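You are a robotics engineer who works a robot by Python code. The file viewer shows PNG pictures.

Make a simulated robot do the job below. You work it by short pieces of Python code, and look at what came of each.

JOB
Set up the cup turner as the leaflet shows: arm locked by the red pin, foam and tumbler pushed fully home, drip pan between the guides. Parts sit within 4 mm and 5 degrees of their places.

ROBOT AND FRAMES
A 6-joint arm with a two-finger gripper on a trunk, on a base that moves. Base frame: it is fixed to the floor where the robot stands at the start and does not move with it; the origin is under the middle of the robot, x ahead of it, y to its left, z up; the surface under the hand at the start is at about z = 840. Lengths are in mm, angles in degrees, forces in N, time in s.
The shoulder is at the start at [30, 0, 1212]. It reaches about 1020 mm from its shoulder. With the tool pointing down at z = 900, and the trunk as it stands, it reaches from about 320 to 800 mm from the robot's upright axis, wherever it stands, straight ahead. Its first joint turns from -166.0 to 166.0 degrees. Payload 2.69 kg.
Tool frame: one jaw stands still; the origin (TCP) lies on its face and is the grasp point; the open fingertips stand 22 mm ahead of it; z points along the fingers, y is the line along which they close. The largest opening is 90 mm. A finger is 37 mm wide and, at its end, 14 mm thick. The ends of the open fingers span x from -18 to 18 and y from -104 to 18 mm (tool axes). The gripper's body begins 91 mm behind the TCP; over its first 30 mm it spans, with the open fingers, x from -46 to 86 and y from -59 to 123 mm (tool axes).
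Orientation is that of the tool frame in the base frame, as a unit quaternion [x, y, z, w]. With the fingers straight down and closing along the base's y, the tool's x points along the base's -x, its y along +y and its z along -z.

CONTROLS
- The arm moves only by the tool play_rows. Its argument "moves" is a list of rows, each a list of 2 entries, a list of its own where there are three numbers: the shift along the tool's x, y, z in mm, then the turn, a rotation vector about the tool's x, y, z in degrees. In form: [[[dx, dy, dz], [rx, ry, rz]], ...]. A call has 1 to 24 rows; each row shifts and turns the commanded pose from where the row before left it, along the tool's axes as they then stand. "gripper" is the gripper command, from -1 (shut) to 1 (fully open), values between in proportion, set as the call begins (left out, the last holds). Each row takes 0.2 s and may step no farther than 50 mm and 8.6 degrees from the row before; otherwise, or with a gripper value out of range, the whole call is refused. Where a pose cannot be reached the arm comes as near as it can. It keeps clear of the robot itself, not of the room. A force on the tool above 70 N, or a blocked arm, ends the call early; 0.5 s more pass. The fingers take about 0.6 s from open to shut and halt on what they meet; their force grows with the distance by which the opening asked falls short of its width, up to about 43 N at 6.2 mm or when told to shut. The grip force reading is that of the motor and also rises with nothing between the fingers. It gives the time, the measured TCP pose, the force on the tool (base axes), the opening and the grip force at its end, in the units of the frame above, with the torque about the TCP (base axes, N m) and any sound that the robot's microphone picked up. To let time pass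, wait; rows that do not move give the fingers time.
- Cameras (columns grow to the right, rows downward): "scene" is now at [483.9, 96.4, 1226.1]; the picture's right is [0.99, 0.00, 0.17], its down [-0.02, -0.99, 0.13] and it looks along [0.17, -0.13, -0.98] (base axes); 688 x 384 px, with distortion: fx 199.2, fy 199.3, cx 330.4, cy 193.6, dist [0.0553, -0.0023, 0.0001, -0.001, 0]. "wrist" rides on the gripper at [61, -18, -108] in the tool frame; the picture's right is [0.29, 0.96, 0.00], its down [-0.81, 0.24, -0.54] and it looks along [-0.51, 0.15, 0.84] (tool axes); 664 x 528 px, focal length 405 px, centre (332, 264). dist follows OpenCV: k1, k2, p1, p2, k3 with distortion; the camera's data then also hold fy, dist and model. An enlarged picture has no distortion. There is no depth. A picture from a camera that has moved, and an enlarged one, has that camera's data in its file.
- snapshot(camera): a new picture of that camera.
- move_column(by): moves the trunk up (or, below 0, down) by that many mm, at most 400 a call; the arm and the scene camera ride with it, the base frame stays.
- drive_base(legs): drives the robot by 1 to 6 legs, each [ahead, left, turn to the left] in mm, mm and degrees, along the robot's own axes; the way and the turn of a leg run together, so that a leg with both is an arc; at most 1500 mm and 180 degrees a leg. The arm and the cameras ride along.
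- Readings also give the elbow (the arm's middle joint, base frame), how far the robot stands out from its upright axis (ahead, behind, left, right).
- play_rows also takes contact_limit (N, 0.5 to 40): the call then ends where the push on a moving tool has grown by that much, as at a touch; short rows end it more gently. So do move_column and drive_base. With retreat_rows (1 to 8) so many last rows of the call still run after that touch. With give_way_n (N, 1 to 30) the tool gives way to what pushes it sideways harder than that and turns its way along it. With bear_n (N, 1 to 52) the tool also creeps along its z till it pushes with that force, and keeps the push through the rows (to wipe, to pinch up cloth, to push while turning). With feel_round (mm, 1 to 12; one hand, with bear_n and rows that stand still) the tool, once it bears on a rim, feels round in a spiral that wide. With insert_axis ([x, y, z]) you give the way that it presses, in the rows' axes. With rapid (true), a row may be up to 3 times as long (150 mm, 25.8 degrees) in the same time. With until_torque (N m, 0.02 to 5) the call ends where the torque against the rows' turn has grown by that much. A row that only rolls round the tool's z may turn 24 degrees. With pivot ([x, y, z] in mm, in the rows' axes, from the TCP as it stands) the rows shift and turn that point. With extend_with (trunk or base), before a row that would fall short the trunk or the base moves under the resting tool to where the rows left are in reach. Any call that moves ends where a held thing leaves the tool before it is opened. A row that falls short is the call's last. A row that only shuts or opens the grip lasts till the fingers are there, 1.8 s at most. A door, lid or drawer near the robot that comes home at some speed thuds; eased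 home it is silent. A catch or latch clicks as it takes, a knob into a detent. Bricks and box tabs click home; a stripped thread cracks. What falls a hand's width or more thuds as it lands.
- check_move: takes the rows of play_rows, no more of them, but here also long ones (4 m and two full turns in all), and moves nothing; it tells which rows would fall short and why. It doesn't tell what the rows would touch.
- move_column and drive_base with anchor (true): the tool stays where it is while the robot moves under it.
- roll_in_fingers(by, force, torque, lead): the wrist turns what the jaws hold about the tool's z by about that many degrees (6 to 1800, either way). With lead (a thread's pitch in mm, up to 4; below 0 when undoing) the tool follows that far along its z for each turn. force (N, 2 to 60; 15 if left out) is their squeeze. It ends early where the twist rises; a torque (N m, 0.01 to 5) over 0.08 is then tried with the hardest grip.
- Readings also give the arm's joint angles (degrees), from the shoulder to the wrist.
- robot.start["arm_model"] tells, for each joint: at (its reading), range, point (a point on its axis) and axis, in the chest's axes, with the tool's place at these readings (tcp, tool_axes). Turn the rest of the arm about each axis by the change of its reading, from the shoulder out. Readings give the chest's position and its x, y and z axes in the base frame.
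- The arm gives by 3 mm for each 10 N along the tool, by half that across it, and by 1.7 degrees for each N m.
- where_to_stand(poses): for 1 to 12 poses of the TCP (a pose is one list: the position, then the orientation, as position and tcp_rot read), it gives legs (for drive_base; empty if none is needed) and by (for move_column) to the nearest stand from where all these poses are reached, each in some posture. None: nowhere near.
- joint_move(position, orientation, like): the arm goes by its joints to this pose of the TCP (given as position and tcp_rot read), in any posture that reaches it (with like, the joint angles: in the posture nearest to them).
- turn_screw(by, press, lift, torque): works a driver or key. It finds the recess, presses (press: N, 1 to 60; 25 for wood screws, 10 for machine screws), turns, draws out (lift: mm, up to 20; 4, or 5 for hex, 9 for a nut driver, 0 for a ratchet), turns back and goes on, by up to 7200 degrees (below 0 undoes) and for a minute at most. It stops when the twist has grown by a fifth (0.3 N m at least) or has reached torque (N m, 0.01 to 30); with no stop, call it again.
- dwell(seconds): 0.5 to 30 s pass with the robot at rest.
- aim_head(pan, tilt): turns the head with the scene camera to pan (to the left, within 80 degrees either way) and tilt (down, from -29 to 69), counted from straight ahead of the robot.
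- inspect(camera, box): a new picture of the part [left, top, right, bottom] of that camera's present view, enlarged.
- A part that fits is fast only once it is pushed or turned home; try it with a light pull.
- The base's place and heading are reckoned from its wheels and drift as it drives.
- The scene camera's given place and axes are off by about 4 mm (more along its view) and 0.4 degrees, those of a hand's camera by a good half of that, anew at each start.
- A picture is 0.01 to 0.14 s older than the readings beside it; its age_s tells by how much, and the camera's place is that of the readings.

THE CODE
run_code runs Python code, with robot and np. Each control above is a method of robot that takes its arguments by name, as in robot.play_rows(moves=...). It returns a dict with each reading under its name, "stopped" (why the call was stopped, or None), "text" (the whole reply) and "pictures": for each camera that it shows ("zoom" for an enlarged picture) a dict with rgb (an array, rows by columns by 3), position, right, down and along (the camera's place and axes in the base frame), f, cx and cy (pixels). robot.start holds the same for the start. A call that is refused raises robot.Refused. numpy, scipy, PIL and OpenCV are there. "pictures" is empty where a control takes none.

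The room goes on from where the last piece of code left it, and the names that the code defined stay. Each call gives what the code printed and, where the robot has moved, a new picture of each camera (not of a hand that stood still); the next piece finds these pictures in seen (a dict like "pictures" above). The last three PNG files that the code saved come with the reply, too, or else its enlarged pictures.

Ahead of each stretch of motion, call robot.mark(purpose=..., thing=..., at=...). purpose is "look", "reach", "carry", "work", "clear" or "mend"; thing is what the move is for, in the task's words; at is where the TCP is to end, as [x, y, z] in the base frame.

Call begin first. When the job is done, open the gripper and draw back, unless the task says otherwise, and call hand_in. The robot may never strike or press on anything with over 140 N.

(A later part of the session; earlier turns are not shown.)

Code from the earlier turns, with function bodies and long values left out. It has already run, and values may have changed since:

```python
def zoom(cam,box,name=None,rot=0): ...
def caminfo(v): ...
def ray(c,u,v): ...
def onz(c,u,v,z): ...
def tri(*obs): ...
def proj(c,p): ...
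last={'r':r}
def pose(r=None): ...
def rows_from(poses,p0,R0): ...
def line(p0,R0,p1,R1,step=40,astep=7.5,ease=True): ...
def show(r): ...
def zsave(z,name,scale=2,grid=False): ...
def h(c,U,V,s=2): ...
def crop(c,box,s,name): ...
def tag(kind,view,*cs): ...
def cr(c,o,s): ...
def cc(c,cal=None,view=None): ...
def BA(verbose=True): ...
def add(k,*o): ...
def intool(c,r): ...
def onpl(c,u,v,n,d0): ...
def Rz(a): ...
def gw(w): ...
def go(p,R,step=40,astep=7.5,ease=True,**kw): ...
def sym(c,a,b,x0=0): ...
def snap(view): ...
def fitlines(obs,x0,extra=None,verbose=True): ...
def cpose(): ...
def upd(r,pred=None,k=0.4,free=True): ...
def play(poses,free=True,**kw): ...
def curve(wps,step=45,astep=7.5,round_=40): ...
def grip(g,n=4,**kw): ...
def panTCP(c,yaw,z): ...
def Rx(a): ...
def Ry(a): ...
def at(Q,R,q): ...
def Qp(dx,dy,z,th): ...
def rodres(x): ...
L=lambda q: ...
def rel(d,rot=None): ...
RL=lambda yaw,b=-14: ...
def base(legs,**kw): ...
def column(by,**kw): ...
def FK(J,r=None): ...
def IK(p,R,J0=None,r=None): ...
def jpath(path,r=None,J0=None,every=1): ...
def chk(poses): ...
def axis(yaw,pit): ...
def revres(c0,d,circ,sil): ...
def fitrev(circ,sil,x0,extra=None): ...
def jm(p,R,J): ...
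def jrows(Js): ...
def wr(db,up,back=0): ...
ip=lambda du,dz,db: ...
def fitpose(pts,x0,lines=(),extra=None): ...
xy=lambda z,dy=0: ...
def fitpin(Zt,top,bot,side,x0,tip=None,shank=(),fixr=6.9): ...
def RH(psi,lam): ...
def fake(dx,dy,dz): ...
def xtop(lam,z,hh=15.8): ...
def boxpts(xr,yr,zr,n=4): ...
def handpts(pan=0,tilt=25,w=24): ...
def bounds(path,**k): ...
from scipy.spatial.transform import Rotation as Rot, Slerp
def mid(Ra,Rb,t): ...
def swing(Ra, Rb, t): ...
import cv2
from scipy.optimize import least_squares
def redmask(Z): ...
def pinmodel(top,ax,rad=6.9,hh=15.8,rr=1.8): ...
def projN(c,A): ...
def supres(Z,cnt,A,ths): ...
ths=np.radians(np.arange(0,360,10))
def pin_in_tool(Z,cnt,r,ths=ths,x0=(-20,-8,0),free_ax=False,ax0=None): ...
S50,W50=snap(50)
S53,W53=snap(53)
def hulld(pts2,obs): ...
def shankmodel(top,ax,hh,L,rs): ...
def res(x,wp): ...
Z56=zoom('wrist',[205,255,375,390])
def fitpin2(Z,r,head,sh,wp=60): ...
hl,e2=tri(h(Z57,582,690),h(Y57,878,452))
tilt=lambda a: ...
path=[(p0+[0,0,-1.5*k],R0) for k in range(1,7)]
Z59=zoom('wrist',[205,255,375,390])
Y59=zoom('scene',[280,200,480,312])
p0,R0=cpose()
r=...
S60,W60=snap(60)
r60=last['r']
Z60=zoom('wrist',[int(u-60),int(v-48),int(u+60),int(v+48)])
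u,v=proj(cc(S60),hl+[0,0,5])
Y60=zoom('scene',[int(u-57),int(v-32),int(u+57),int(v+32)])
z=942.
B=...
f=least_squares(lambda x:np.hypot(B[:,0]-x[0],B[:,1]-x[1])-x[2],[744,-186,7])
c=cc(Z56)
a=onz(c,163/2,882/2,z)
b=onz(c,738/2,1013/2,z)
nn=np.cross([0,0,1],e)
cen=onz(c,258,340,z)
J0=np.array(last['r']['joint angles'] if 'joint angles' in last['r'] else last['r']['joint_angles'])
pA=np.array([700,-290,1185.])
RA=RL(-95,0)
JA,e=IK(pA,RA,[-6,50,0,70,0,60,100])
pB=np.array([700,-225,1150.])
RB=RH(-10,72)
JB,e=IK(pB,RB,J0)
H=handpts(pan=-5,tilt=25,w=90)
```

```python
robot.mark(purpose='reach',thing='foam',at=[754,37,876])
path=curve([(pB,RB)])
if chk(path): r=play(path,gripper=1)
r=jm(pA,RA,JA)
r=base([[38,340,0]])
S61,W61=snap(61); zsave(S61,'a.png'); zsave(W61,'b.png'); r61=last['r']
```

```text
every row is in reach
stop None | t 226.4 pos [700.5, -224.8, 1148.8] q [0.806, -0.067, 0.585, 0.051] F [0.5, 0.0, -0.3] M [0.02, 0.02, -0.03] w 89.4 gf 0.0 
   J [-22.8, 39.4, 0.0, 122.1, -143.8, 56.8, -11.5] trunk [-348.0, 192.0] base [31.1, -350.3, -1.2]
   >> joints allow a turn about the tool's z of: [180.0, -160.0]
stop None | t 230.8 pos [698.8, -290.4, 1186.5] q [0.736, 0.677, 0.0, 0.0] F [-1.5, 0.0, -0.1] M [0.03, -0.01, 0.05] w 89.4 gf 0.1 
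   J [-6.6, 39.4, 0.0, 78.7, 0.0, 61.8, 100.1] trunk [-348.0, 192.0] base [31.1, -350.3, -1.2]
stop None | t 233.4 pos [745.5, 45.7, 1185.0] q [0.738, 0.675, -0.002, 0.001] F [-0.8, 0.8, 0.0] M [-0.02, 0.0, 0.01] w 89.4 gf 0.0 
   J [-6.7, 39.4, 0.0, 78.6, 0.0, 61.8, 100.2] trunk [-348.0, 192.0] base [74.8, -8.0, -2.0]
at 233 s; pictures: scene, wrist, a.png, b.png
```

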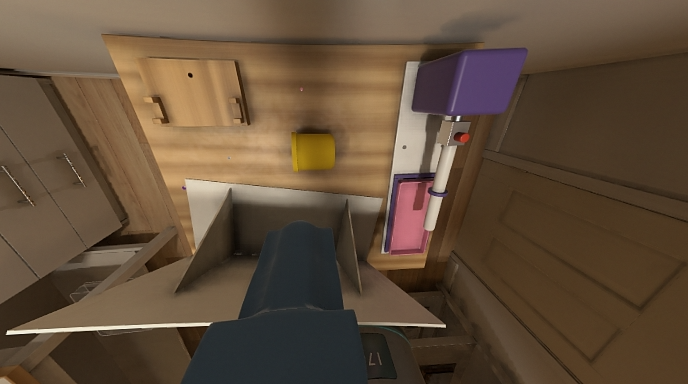

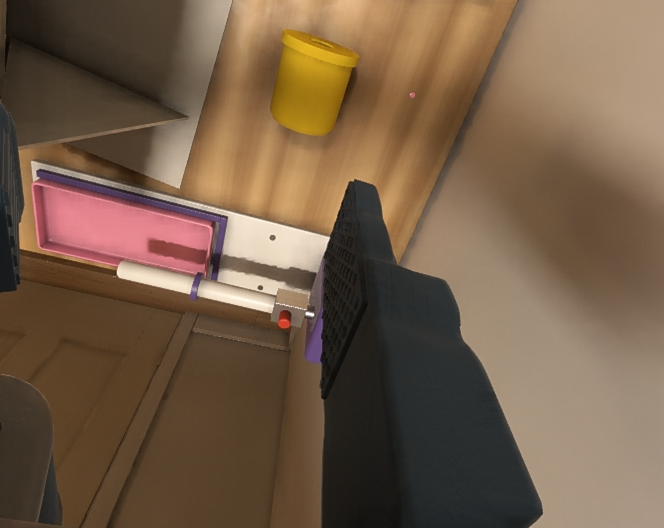

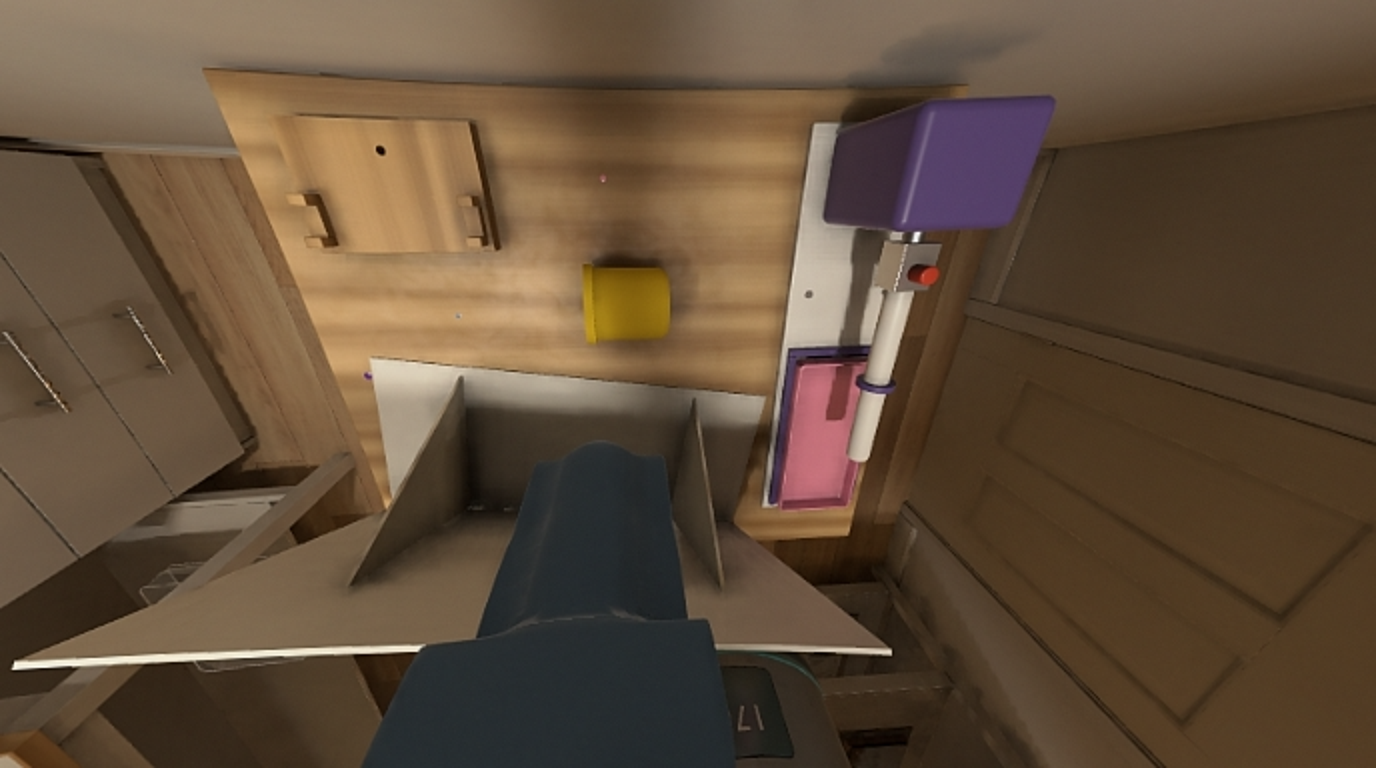

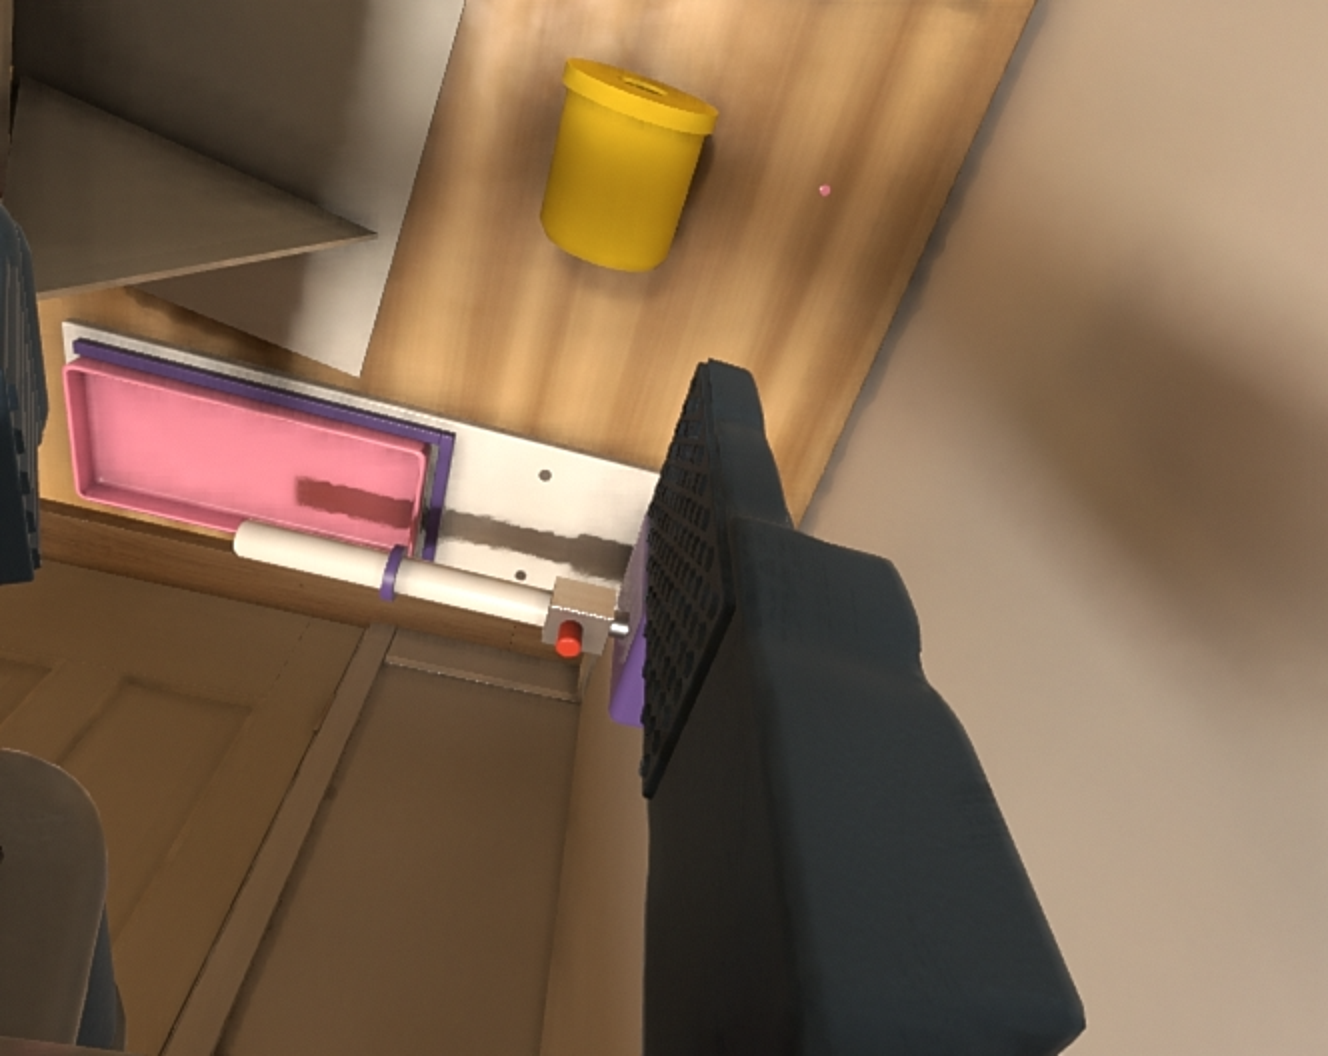

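```python
Z61=zoom('wrist',[240,22,390,142]); tag('w',61,Z61); zsave(Z61,'c.png')
Y61=zoom('scene',[256,120,370,184]); tag('s',61,Y61); zsave(Y61,'b.png')
def ymask(Z):
    a=Z['rgb'].astype(float); m=((a[...,2]<0.3*a[...,1])&(a[...,1]>0.6*a[...,0])&(a[...,0]>50)).astype(np.uint8)
    m=cv2.morphologyEx(m,cv2.MORPH_OPEN,np.ones((5,5),np.uint8))
    cs,_=cv2.findContours(m,cv2.RETR_EXTERNAL,cv2.CHAIN_APPROX_NONE)
    return max(cs,key=cv2.contourArea)[:,0,:].astype(float)
def revpts(c0,ax,prof,n=72):
    ax=np.array(ax,float)/np.linalg.norm(ax); u=np.cross(ax,[0.1,0.2,1]); u/=np.linalg.norm(u); v=np.cross(ax,u)
    th=np.linspace(0,2*np.pi,n,endpoint=False); ring=np.outer(np.cos(th),u)+np.outer(np.sin(th),v)
    return np.vstack([c0+ax*d+ring*q for d,q in prof])
def dirv(yaw,pit): 
    y,p=np.radians([yaw,pit]); return np.array([np.cos(y)*np.cos(p),np.sin(y)*np.cos(p),np.sin(p)])
FP=[(0,36),(8,36),(70,32.5),(74,29)]
cW,cS=ymask(Z61),ymask(Y61)
for nm,obs in (('w',[(Z61,cW)]),('s',[(Y61,cS)]),('both',[(Z61,cW),(Y61,cS)])):
    f=least_squares(lambda x:np.r_[np.concatenate([supres(Z,cn,revpts(x[:3],dirv(x[3],x[4]),FP),ths) for Z,cn in obs]),(x[2]-874.5)*3,(x[4]+3.2)*2],[722,80,874,-95,-3]); print(nm,f.x.round(1),np.std(f.fun))
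c=cc(W61)
for nm,(U,V,z) in {'scrL':(545,475,848),'scrR':(520,575,848),'tb1':(1035,0,838.4),'tb2':(797,528,838.4),'footR':(360,376,840),'foot2':(465,0,840),'strut':(376,235,840),'pintop':(568,644,954.6),'armend':(240,538,924.8)}.items():
    print(nm,np.round(onz(c,U/2,V/2,z),1))
c=cc(S61)
for nm,(U,V,z) in {'scrL':(809,294,848),'tBL':(203,69,838.4),'tBR':(968,86,838.4),'footR':(766,397,840),'footL':(370,358,840),'topR':(891,652,1102),'topL':(14,665,1102),'strutT':(722,588,1030),'leafBR':(735,523,841)}.items():
    print('S',nm,np.round(onz(c,U/2,V/2,z),1))
```

```text
4.40 times; it has an f, cx and cy of its own (528, 664, 3)
6.02 times; it has an f, cx and cy of its own (382, 688, 3)
w [727.8  76.8 874.1 -95.9  -3.5] 0.9339287610411124
s [727.6  77.5 873.9 -96.   -3.3] 0.8937871747590644
both [727.8  77.1 874.3 -95.9  -2.8] 1.1020248541994935
scrL [ 707.  -146.2  848. ]
scrR [ 699.8 -226.   848. ]
tb1 [899.9 145.9 838.4]
tb2 [ 874.8 -158.3  838.4]
footR [ 591.7 -106.3  840. ]
foot2 [639.3  92.9 840. ]
strut [600.  -22.9 840. ]
pintop [ 737.6 -186.3  954.6]
armend [ 554.5 -173.5  924.8]
S scrL [ 706.8 -144.9  848. ]
S tBL [914.2 320.4 838.4]
S tBR [ 864.  -270.5  838.4]
S footR [ 589.5 -106.1  840. ]
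S footL [688.7 300.9 840. ]
S topR [ 551.5  -95.6 1102. ]
S topL [ 650.5  310.1 1102. ]
S strutT [ 528.9   -9.3 1030. ]
S leafBR [402.7 -66.5 841. ]
at 233 s; pictures: c.png, b.png
```

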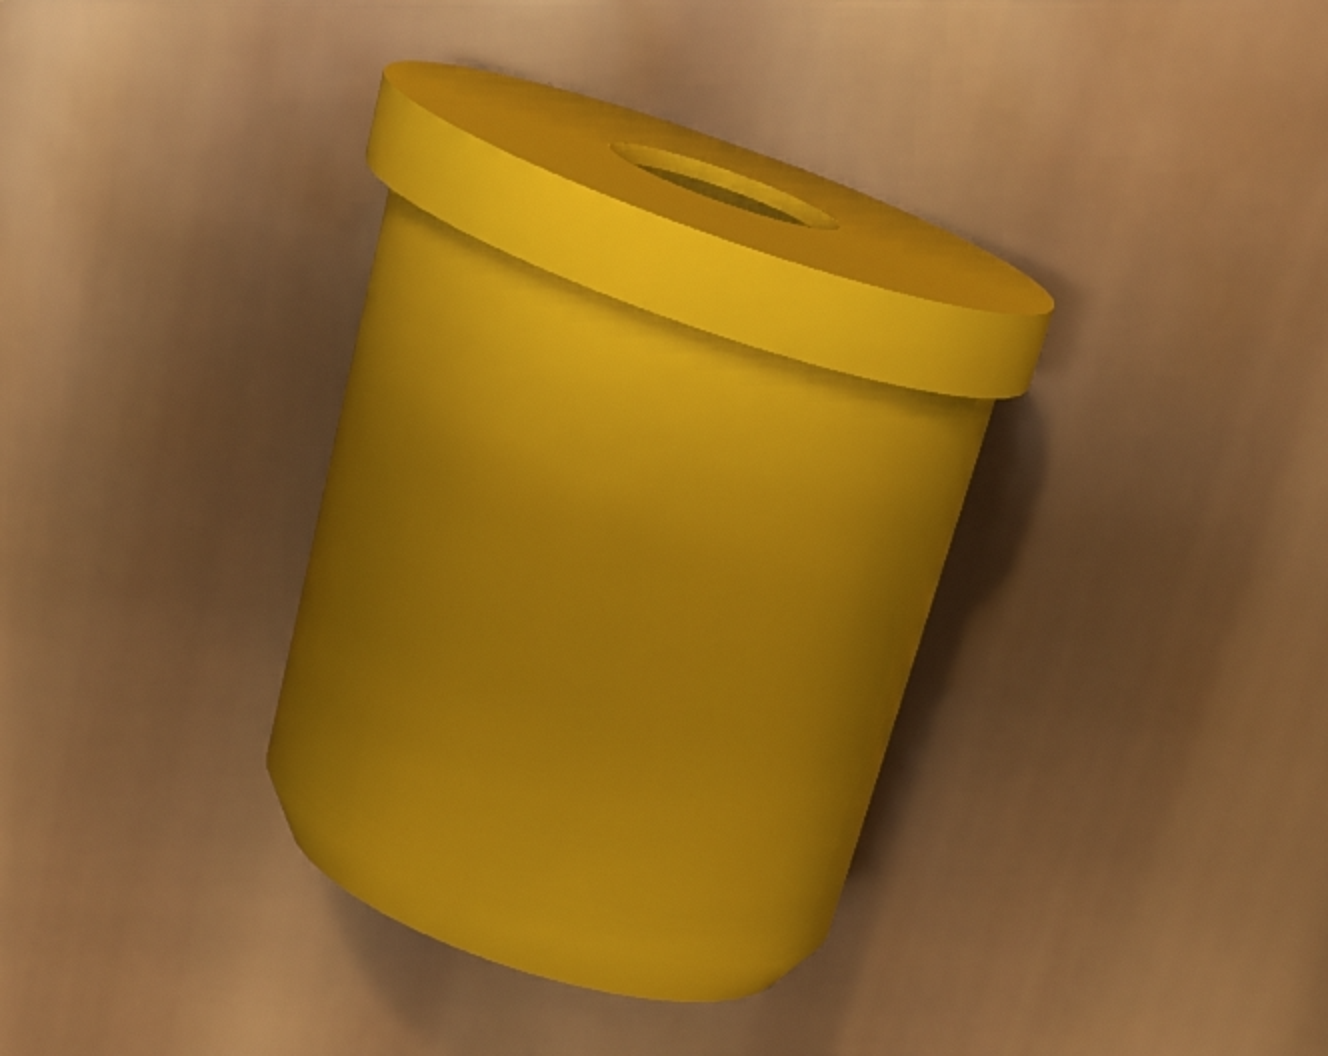

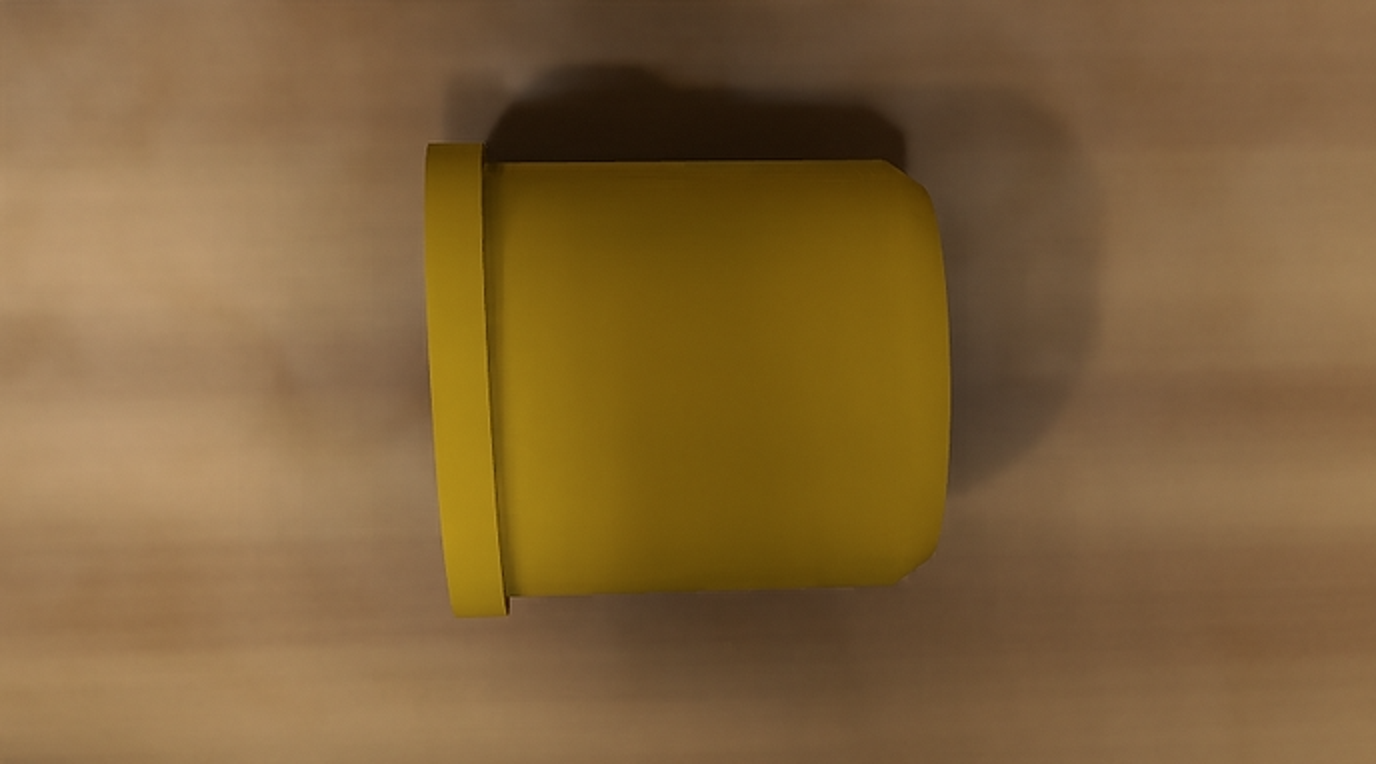

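```python
def RXZ(x,z):
    x=np.array(x,float); x/=np.linalg.norm(x); z=np.array(z,float); z-=x*(z@x); z/=np.linalg.norm(z)
    return Rot.from_matrix(np.c_[x,np.cross(z,x),z])
F0=np.array([727.8,77.1,874.3]); fa=dirv(-95.9,-3.2)
Rf=RXZ(-fa,[0.04,0,-1])
pf,_=at(F0+fa*42,Rf,[0,-36.5,2]); print(pf)
path=curve([(pf+[0,0,62],Rf,45)])
jpath(path,every=3)
if chk(path): r=play(path)
S62,W62=snap(62); r62=last['r']; zsave(W62,'c.png'); zsave(S62,'b.png')
f=least_squares(lambda x:np.r_[supres(W62,ymask(W62),revpts(x[:3],dirv(x[3],x[4]),FP),np.radians(np.arange(90,350,10))),(x[2]-874.5)*1,(x[4]+3.2)*2],[722,80,874,-95,-3]); print(f.x.round(1),np.std(f.fun))
```

```text
[759.67  31.46 875.4 ]
0 [ 747.   45. 1164.] [ -7.  41.   0.  79.   0.  60. 100.] 0.0
3 [ 754.   37. 1041.] [-5. 51.  0. 82.  2. 46. 98.] 0.0
6 [760.  31. 937.] [-4. 61.  0. 80.  5. 37. 95.] 0.0
every row is in reach
stop None | t 235.2 pos [758.1, 28.9, 935.8] q [0.743, 0.669, 0.034, -0.005] F [0.5, -0.2, 0.4] M [0.0, 0.0, 0.0] w 89.4 gf 0.1 
   J [-4.1, 60.5, 0.0, 80.8, 5.3, 36.1, 94.2] trunk [-348.0, 192.0] base [74.8, -8.2, -2.0]
   >> joints allow a turn about the tool's z of: [70.0, -260.0]
[729.1  76.6 871.8 -96.3  -3.4] 0.6726758922269709
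at 235 s; pictures: scene, wrist, c.png, b.png
```

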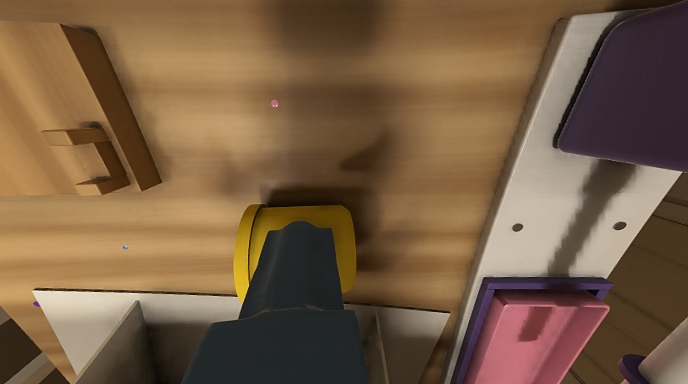

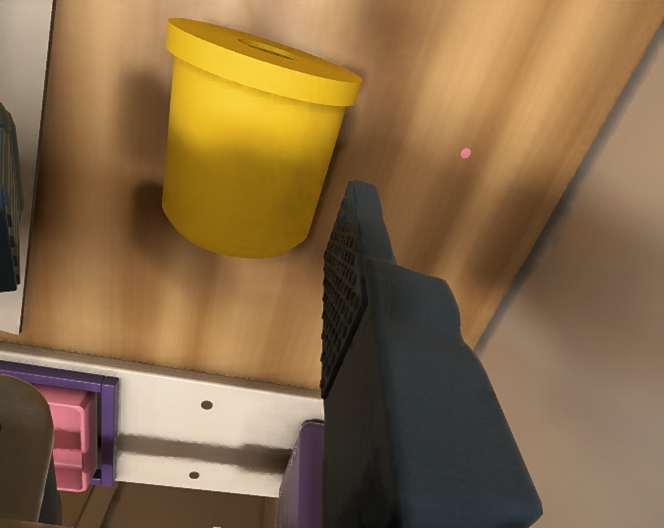

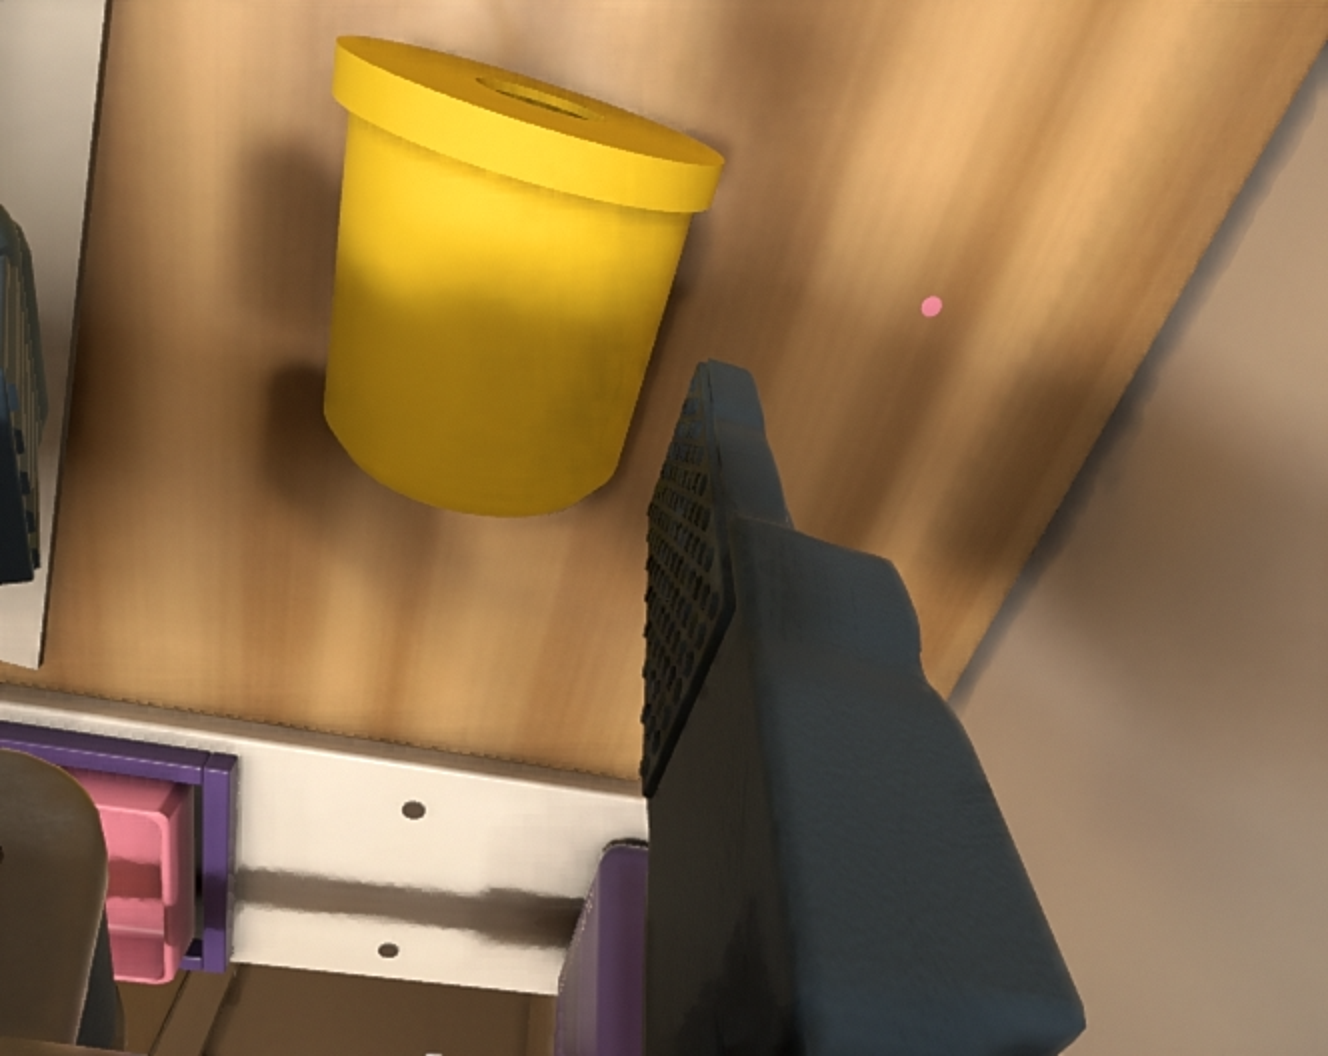

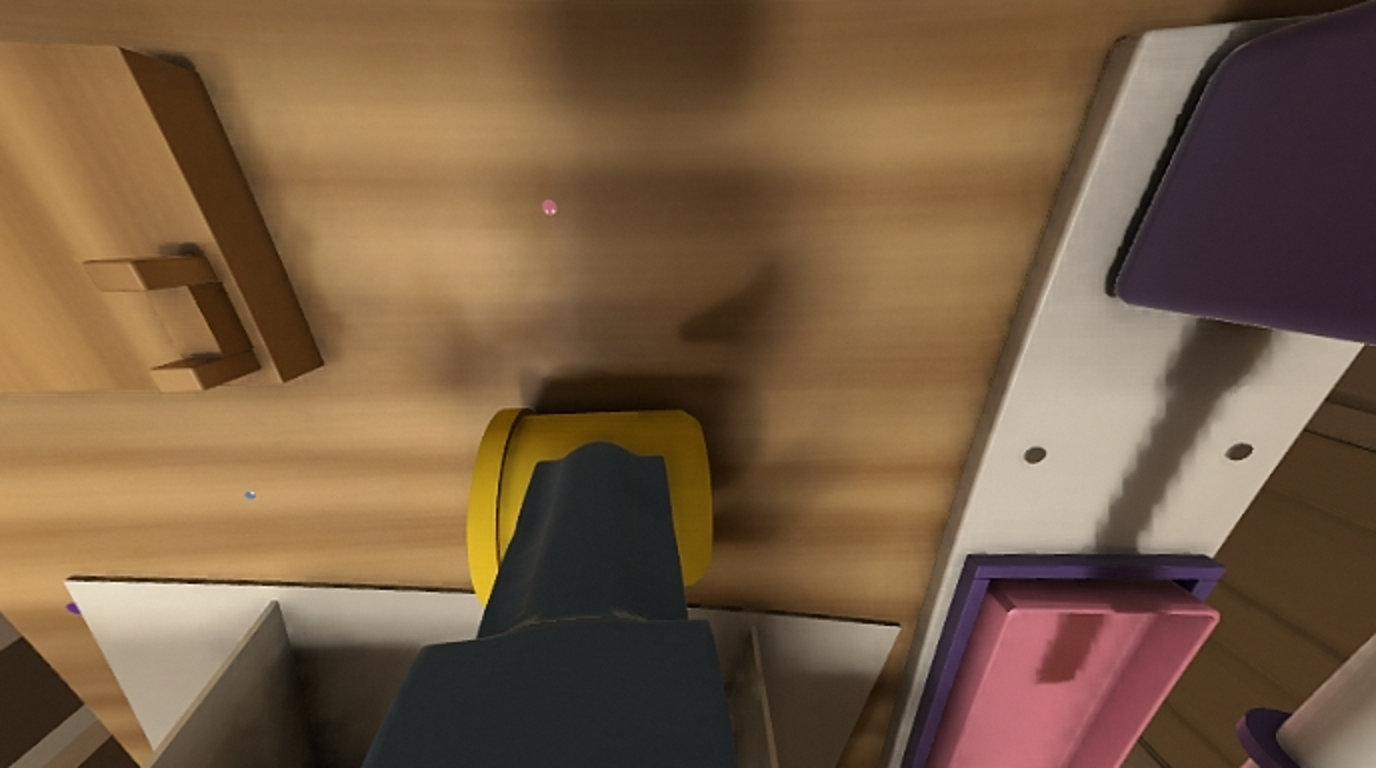

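```python
F0=np.array([729.0,76.6,873.]); fa=dirv(-96.2,-3.3)
pm,Rm=pose(r62); p0,R0=cpose(); off=p0-pm; print(off)
pa_,_=at(F0+fa*42,Rm,[0,-36.5,2]); pb_,_=at(F0+fa*42,Rm,[0,-32.8,2])
path=curve([(pa_+off+[0,0,35],R0,25),(pa_+off+[-0.5,0,10],R0,18)])+[(pb_+off+[1,0,2],R0),(pb_+off,R0)]
if chk(path):
    r=play(path); r=grip(gw(72),n=2); r=grip(-1,n=3)
S63,W63=snap(63); r63=last['r']; zsave(W63,'c.png'); zsave(S63,'b.png')
```

```text
[0.24 0.38 0.24]
every row is in reach
stop None | t 236.9 pos [757.1, 33.8, 874.7] q [0.743, 0.668, 0.034, -0.005] F [0.1, 0.1, -0.1] M [-0.03, 0.01, -0.01] w 89.4 gf 0.1 
   J [-4.5, 67.3, 0.0, 77.4, 5.7, 32.5, 94.0] trunk [-348.0, 192.0] base [74.8, -8.2, -2.0]
   >> joints allow a turn about the tool's z of: [70.0, -260.0]
stop None | t 237.9 pos [757.1, 33.6, 874.8] q [0.743, 0.669, 0.034, -0.005] F [0.6, -0.5, -0.3] M [0.0, -0.02, -0.03] w 71.9 gf 0.1 
   J [-4.5, 67.3, 0.0, 77.4, 5.7, 32.6, 94.0] trunk [-348.0, 192.0] base [74.8, -8.2, -2.0]
   >> mean force: [0.11, -0.11, -0.29]
   >> joints allow a turn about the tool's z of: [70.0, -260.0]
stop None | t 239.1 pos [756.9, 33.6, 874.5] q [0.742, 0.669, 0.035, -0.006] F [0.8, 0.3, 0.0] M [-0.04, -0.05, 0.0] w 66.1 gf 42.7 
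   J [-4.6, 67.3, 0.0, 77.7, 5.6, 32.2, 94.2] trunk [-348.0, 192.0] base [74.8, -8.2, -2.0]
   >> mean force: [0.09, -0.01, -0.01]
   >> joints allow a turn about the tool's z of: [70.0, -260.0]
at 239 s; pictures: scene, wrist, c.png, b.png
```

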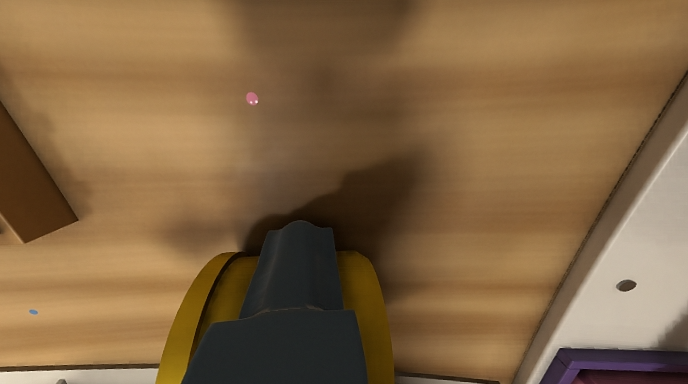

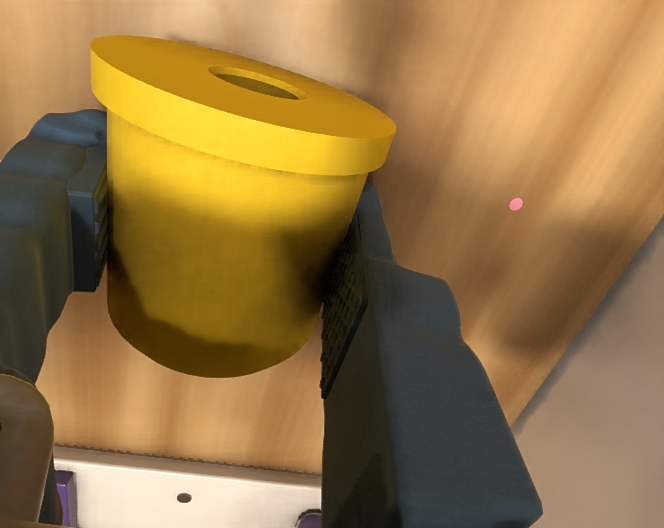

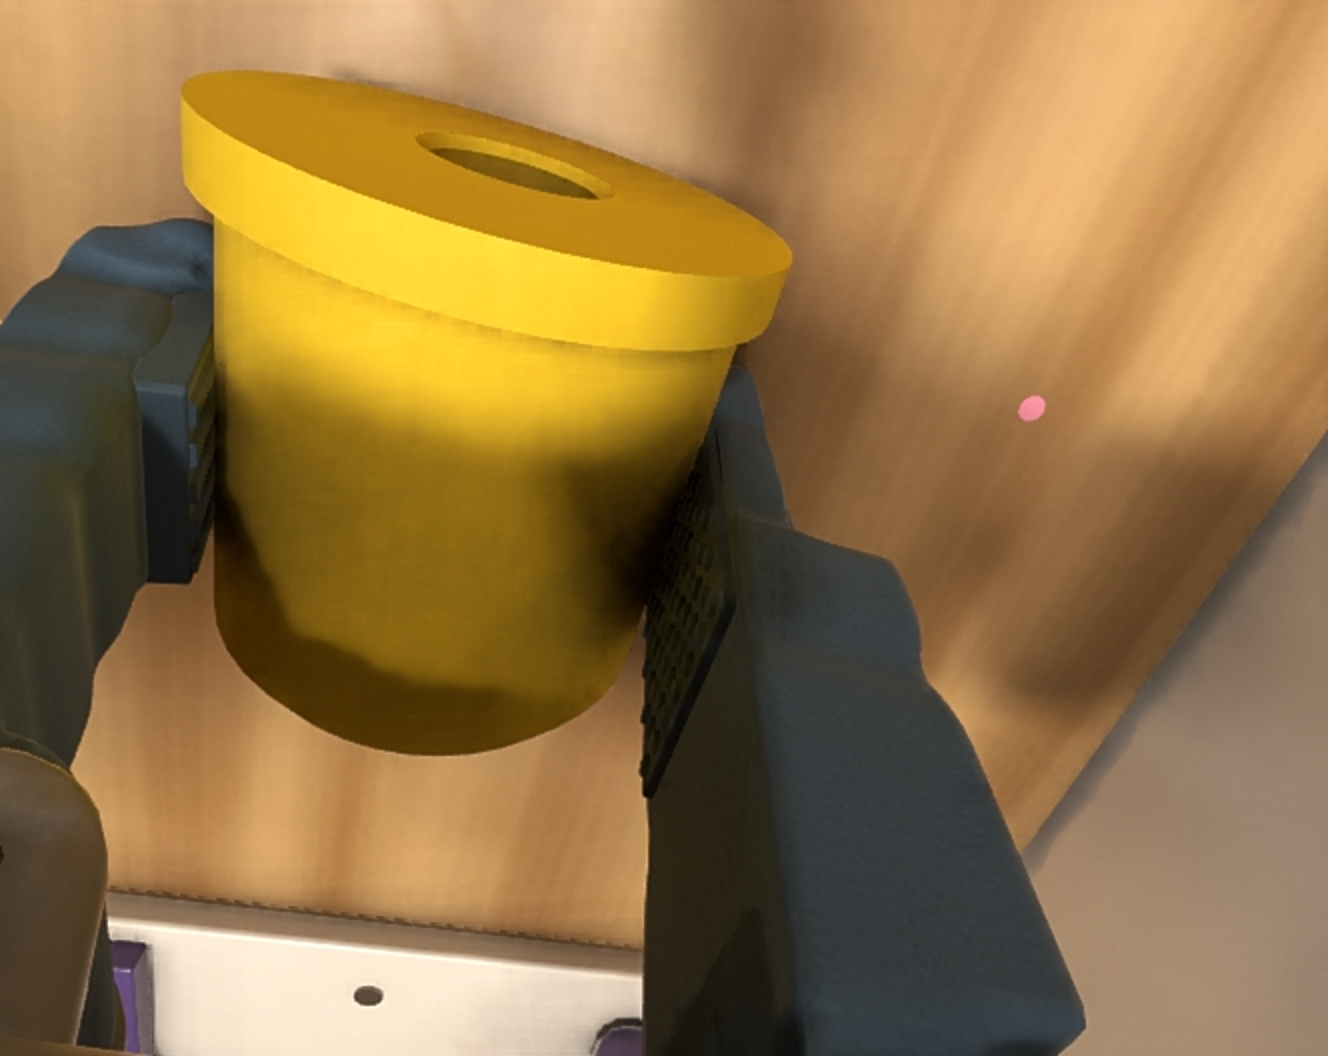

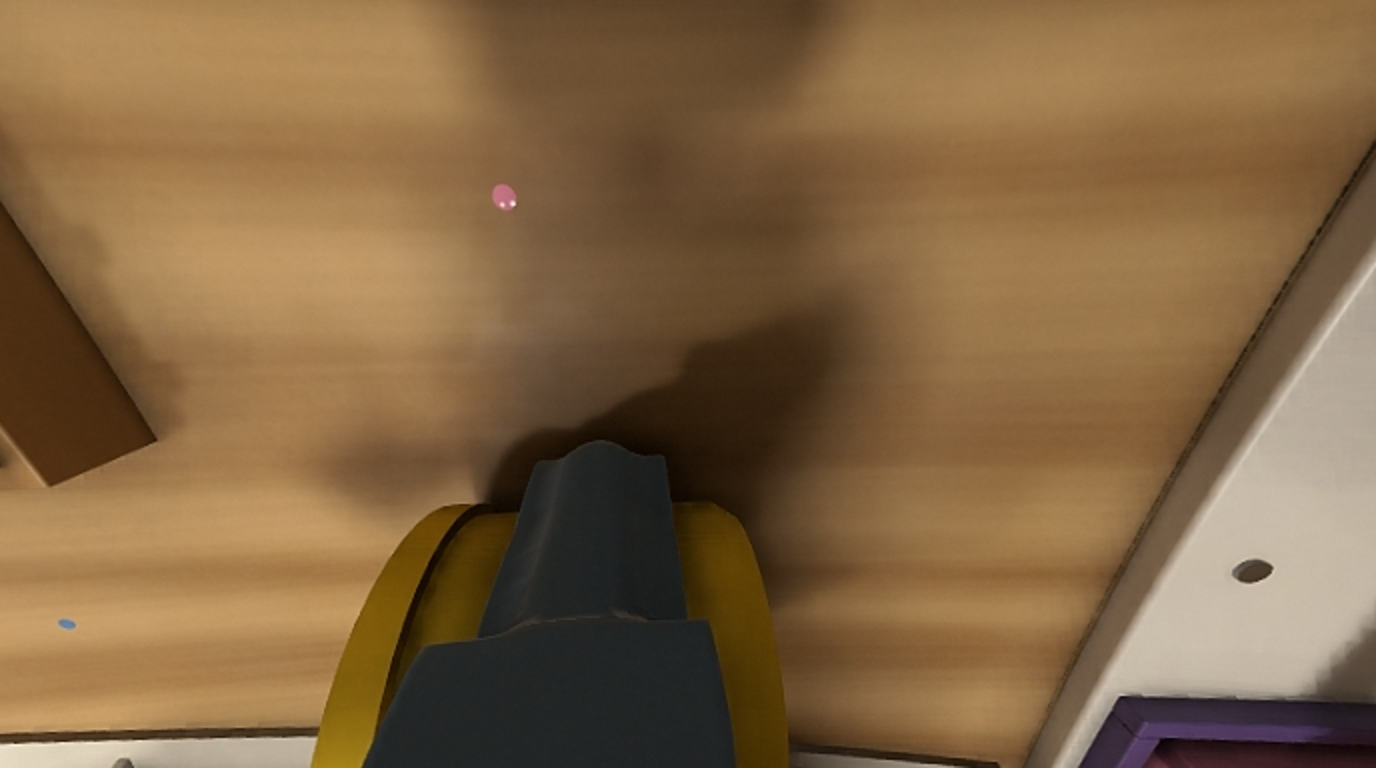

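```python
def foam_in_tool(Wp,r):
    T=intool(Wp,r); cn=ymask(Wp); d=np.c_[np.cos(ths),np.sin(ths)]
    f=least_squares(lambda x:(projN(T,revpts(x[:3],[-1,x[3],x[4]],FP))@d.T).max(0)-((cn+0.5)@d.T).max(0)-0.5,[42,-33,2,0,0])
    print('foam',f.x.round(3).tolist(),np.std(f.fun)); a=np.array([1,-f.x[3],-f.x[4]]); return f.x[:3],a/np.linalg.norm(a)
FQ,FA=foam_in_tool(W63,r63)
LF=dict(BR=np.array([403,-66.5,841.]),TR=np.array([551.5,-95.6,1102]),TL=np.array([652,323,1102.]))
def sheetdist(A,L=LF):
    o=L['BR']; u=L['TR']-o; v=L['TL']-L['TR']
    s=np.clip((A-o)@u/(u@u),0,1); t=np.clip((A-o)@v/(v@v),0,1)
    return np.linalg.norm(A-(o+np.outer(s,u)+np.outer(t,v)),axis=1).min()
def segdist(A,a,b):
    s=np.clip((A-a)@(b-a)/((b-a)@(b-a)),0,1); return np.linalg.norm(A-(a+np.outer(s,b-a)),axis=1).min()
def boxdist(A,lo,hi): return np.linalg.norm(np.maximum(0,np.maximum(np.array(lo)-A,A-np.array(hi))),axis=1).min()
AE=np.array([554.5,-172,924.8]); ad=dirv(-4.9,0)
Rm_=RXZ(ad,[0,0,-1])
pe,_=at(AE-ad*22,Rm_,FQ); print(pe)
p0,R0=cpose()
wps=[(p0+[-3,-3,45],R0,25),(np.array([738,-45,1000.]),mid(R0,Rm_,0.2)),(np.array([690,-160,1015.]),mid(R0,Rm_,0.6)),(np.array([595,-218,1010.]),mid(R0,Rm_,0.92)),(pe+[0,-8,72],Rm_),(pe,Rm_,25)]
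path=curve(wps)
H=handpts(pan=-5,tilt=25,w=70); HP=np.vstack(list(H.values())+[revpts(FQ,-FA,FP,16)])
for i,(p,R) in enumerate(path):
    A=p+R.apply(HP)
    print(i,p.round(),'leaf',round(sheetdist(A)),'arm',round(segdist(A,AE,AE+ad*200)-16),'motor',round(boxdist(A,[765,-235,840],[860,-148,970])),'wall',round((903+(A[:,1]-32)*0.083-A[:,0]).min()))
jpath(path,every=4); print(chk(path))
```

```text
foam [41.33, -30.521, 3.429, 0.009, -0.01] 0.8225436929163108
[ 488.79 -197.    928.23]
0 [756.  32. 886.] leaf 100 arm 152 motor 112 wall 33
1 [754.  27. 911.] leaf 98 arm 153 motor 108 wall 35
2 [750.  11. 938.] leaf 104 arm 144 motor 91 wall 35
3 [744. -17. 969.] leaf 97 arm 127 motor 79 wall 35
4 [737. -44. 993.] leaf 86 arm 108 motor 86 wall 39
5 [ 728.  -68. 1003.] leaf 82 arm 92 motor 67 wall 46
6 [ 719.  -91. 1006.] leaf 79 arm 76 motor 58 wall 55
7 [ 709. -115. 1009.] leaf 78 arm 62 motor 52 wall 67
8 [ 699. -138. 1012.] leaf 76 arm 51 motor 48 wall 81
9 [ 686. -158. 1014.] leaf 72 arm 44 motor 50 wall 100
10 [ 665. -175. 1014.] leaf 64 arm 39 motor 65 wall 128
11 [ 642. -190. 1012.] leaf 54 arm 37 motor 86 wall 160
12 [ 618. -204. 1011.] leaf 48 arm 32 motor 108 wall 181
13 [ 589. -213. 1009.] leaf 41 arm 30 motor 136 wall 208
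14 [ 551. -213. 1006.] leaf 38 arm 27 motor 173 wall 246
15 [ 512. -208. 1000.] leaf 35 arm 21 motor 205 wall 285
16 [ 491. -204.  986.] leaf 33 arm 14 motor 213 wall 306
17 [ 489. -201.  964.] leaf 32 arm 6 motor 205 wall 308
18 [ 489. -198.  940.] leaf 31 arm 17 motor 196 wall 309
19 [ 489. -197.  928.] leaf 32 arm 26 motor 193 wall 309
0 [756.  32. 886.] [-4. 66.  0. 78.  5. 33. 94.] 0.0
4 [737. -44. 993.] [  2.  53.   0.  87.   4.  38. 107.] 0.0
8 [ 699. -138. 1012.] [ 11.  49.   0.  92.   2.  37. 128.] 0.0
12 [ 618. -204. 1011.] [ 19.  44.   0. 104.   1.  32. 149.] 0.0
16 [ 491. -204.  986.] [ 25.  39.   0. 125.   0.  17. 158.] 0.0
19 [ 489. -197.  928.] [ 25.  47.   0. 124.   0.  10. 158.] 0.0
every row is in reach
True
at 239 s; pictures: scene, wrist
```

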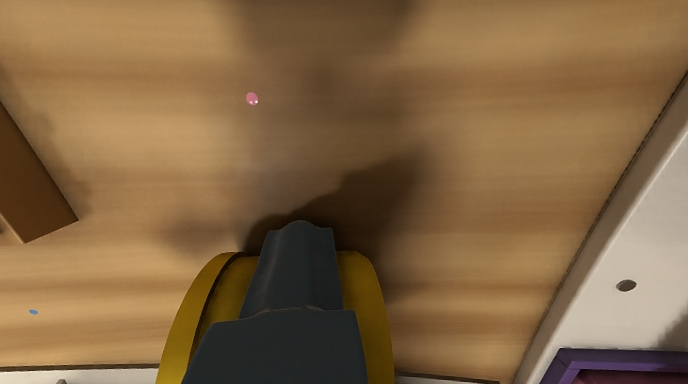

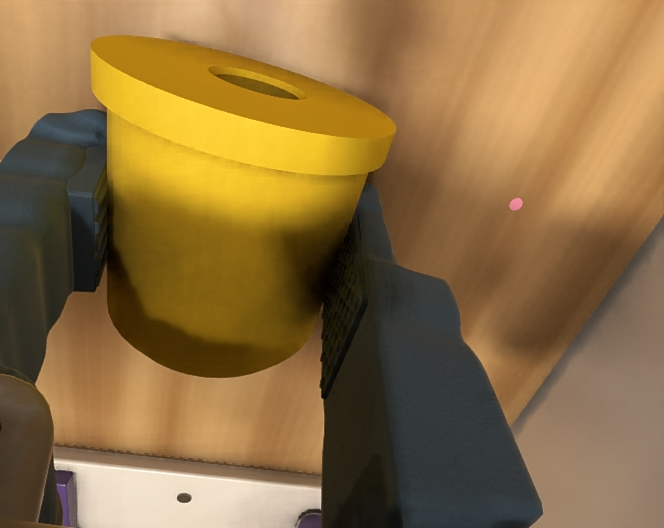

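```python
robot.mark(purpose='carry',thing='foam',at=[590,-206,925])
al=np.cross([0,0,1],ad)
Rm_=RXZ(ad,np.array([0,0,-1])+al*np.tan(np.radians(7)))
pe,_=at(AE-ad*22,Rm_,FQ); print(pe)
wps=[(p0+[-3,-3,45],R0,25),(np.array([738,-45,1000.]),mid(R0,Rm_,0.2)),(np.array([690,-160,1015.]),mid(R0,Rm_,0.6)),(np.array([595,-218,1012.]),mid(R0,Rm_,0.92)),(pe+[-4,-8,78],Rm_),(pe,Rm_,25)]
path=curve(wps); jpath(path,every=4)
print(min(sheetdist(p+R.apply(HP)) for p,R in path))
if chk(path): r=play(path)
S64,W64=snap(64); r64=last['r']; zsave(W64,'c.png'); zsave(S64,'b.png')
FQ,FA=foam_in_tool(W64,r64)
```

```text
[ 488.78 -197.19  924.48]
0 [756.  32. 886.] [-4. 66.  0. 78.  5. 33. 94.] 0.0
4 [736. -46. 994.] [  3.  53.   0.  86.   6.  39. 105.] 0.0
8 [ 698. -141. 1013.] [ 13.  50.   0.  91.   7.  41. 123.] 0.0
12 [ 612. -207. 1012.] [ 22.  44.   0. 103.  10.  36. 140.] 0.0
16 [ 487. -203.  984.] [ 29.  40.   0. 123.  18.  21. 137.] 0.0
19 [ 489. -197.  924.] [ 28.  48.   0. 121.  26.  15. 130.] 0.0
32.93237442086241
every row is in reach
stop None | t 244.3 pos [491.4, -195.4, 924.5] q [0.997, -0.042, 0.002, -0.061] F [0.7, -0.8, -0.7] M [0.01, 0.01, 0.0] w 66.1 gf 42.7 
   J [27.6, 47.7, 0.0, 121.5, 25.5, 14.9, 130.5] trunk [-348.0, 192.0] base [74.8, -8.2, -2.0]
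   >> joints allow a turn about the tool's z of: [40.0, -300.0]
foam [40.311, -28.907, 4.573, 0.007, -0.017] 0.6028761617223894
at 244 s; pictures: scene, wrist, c.png, b.png
```

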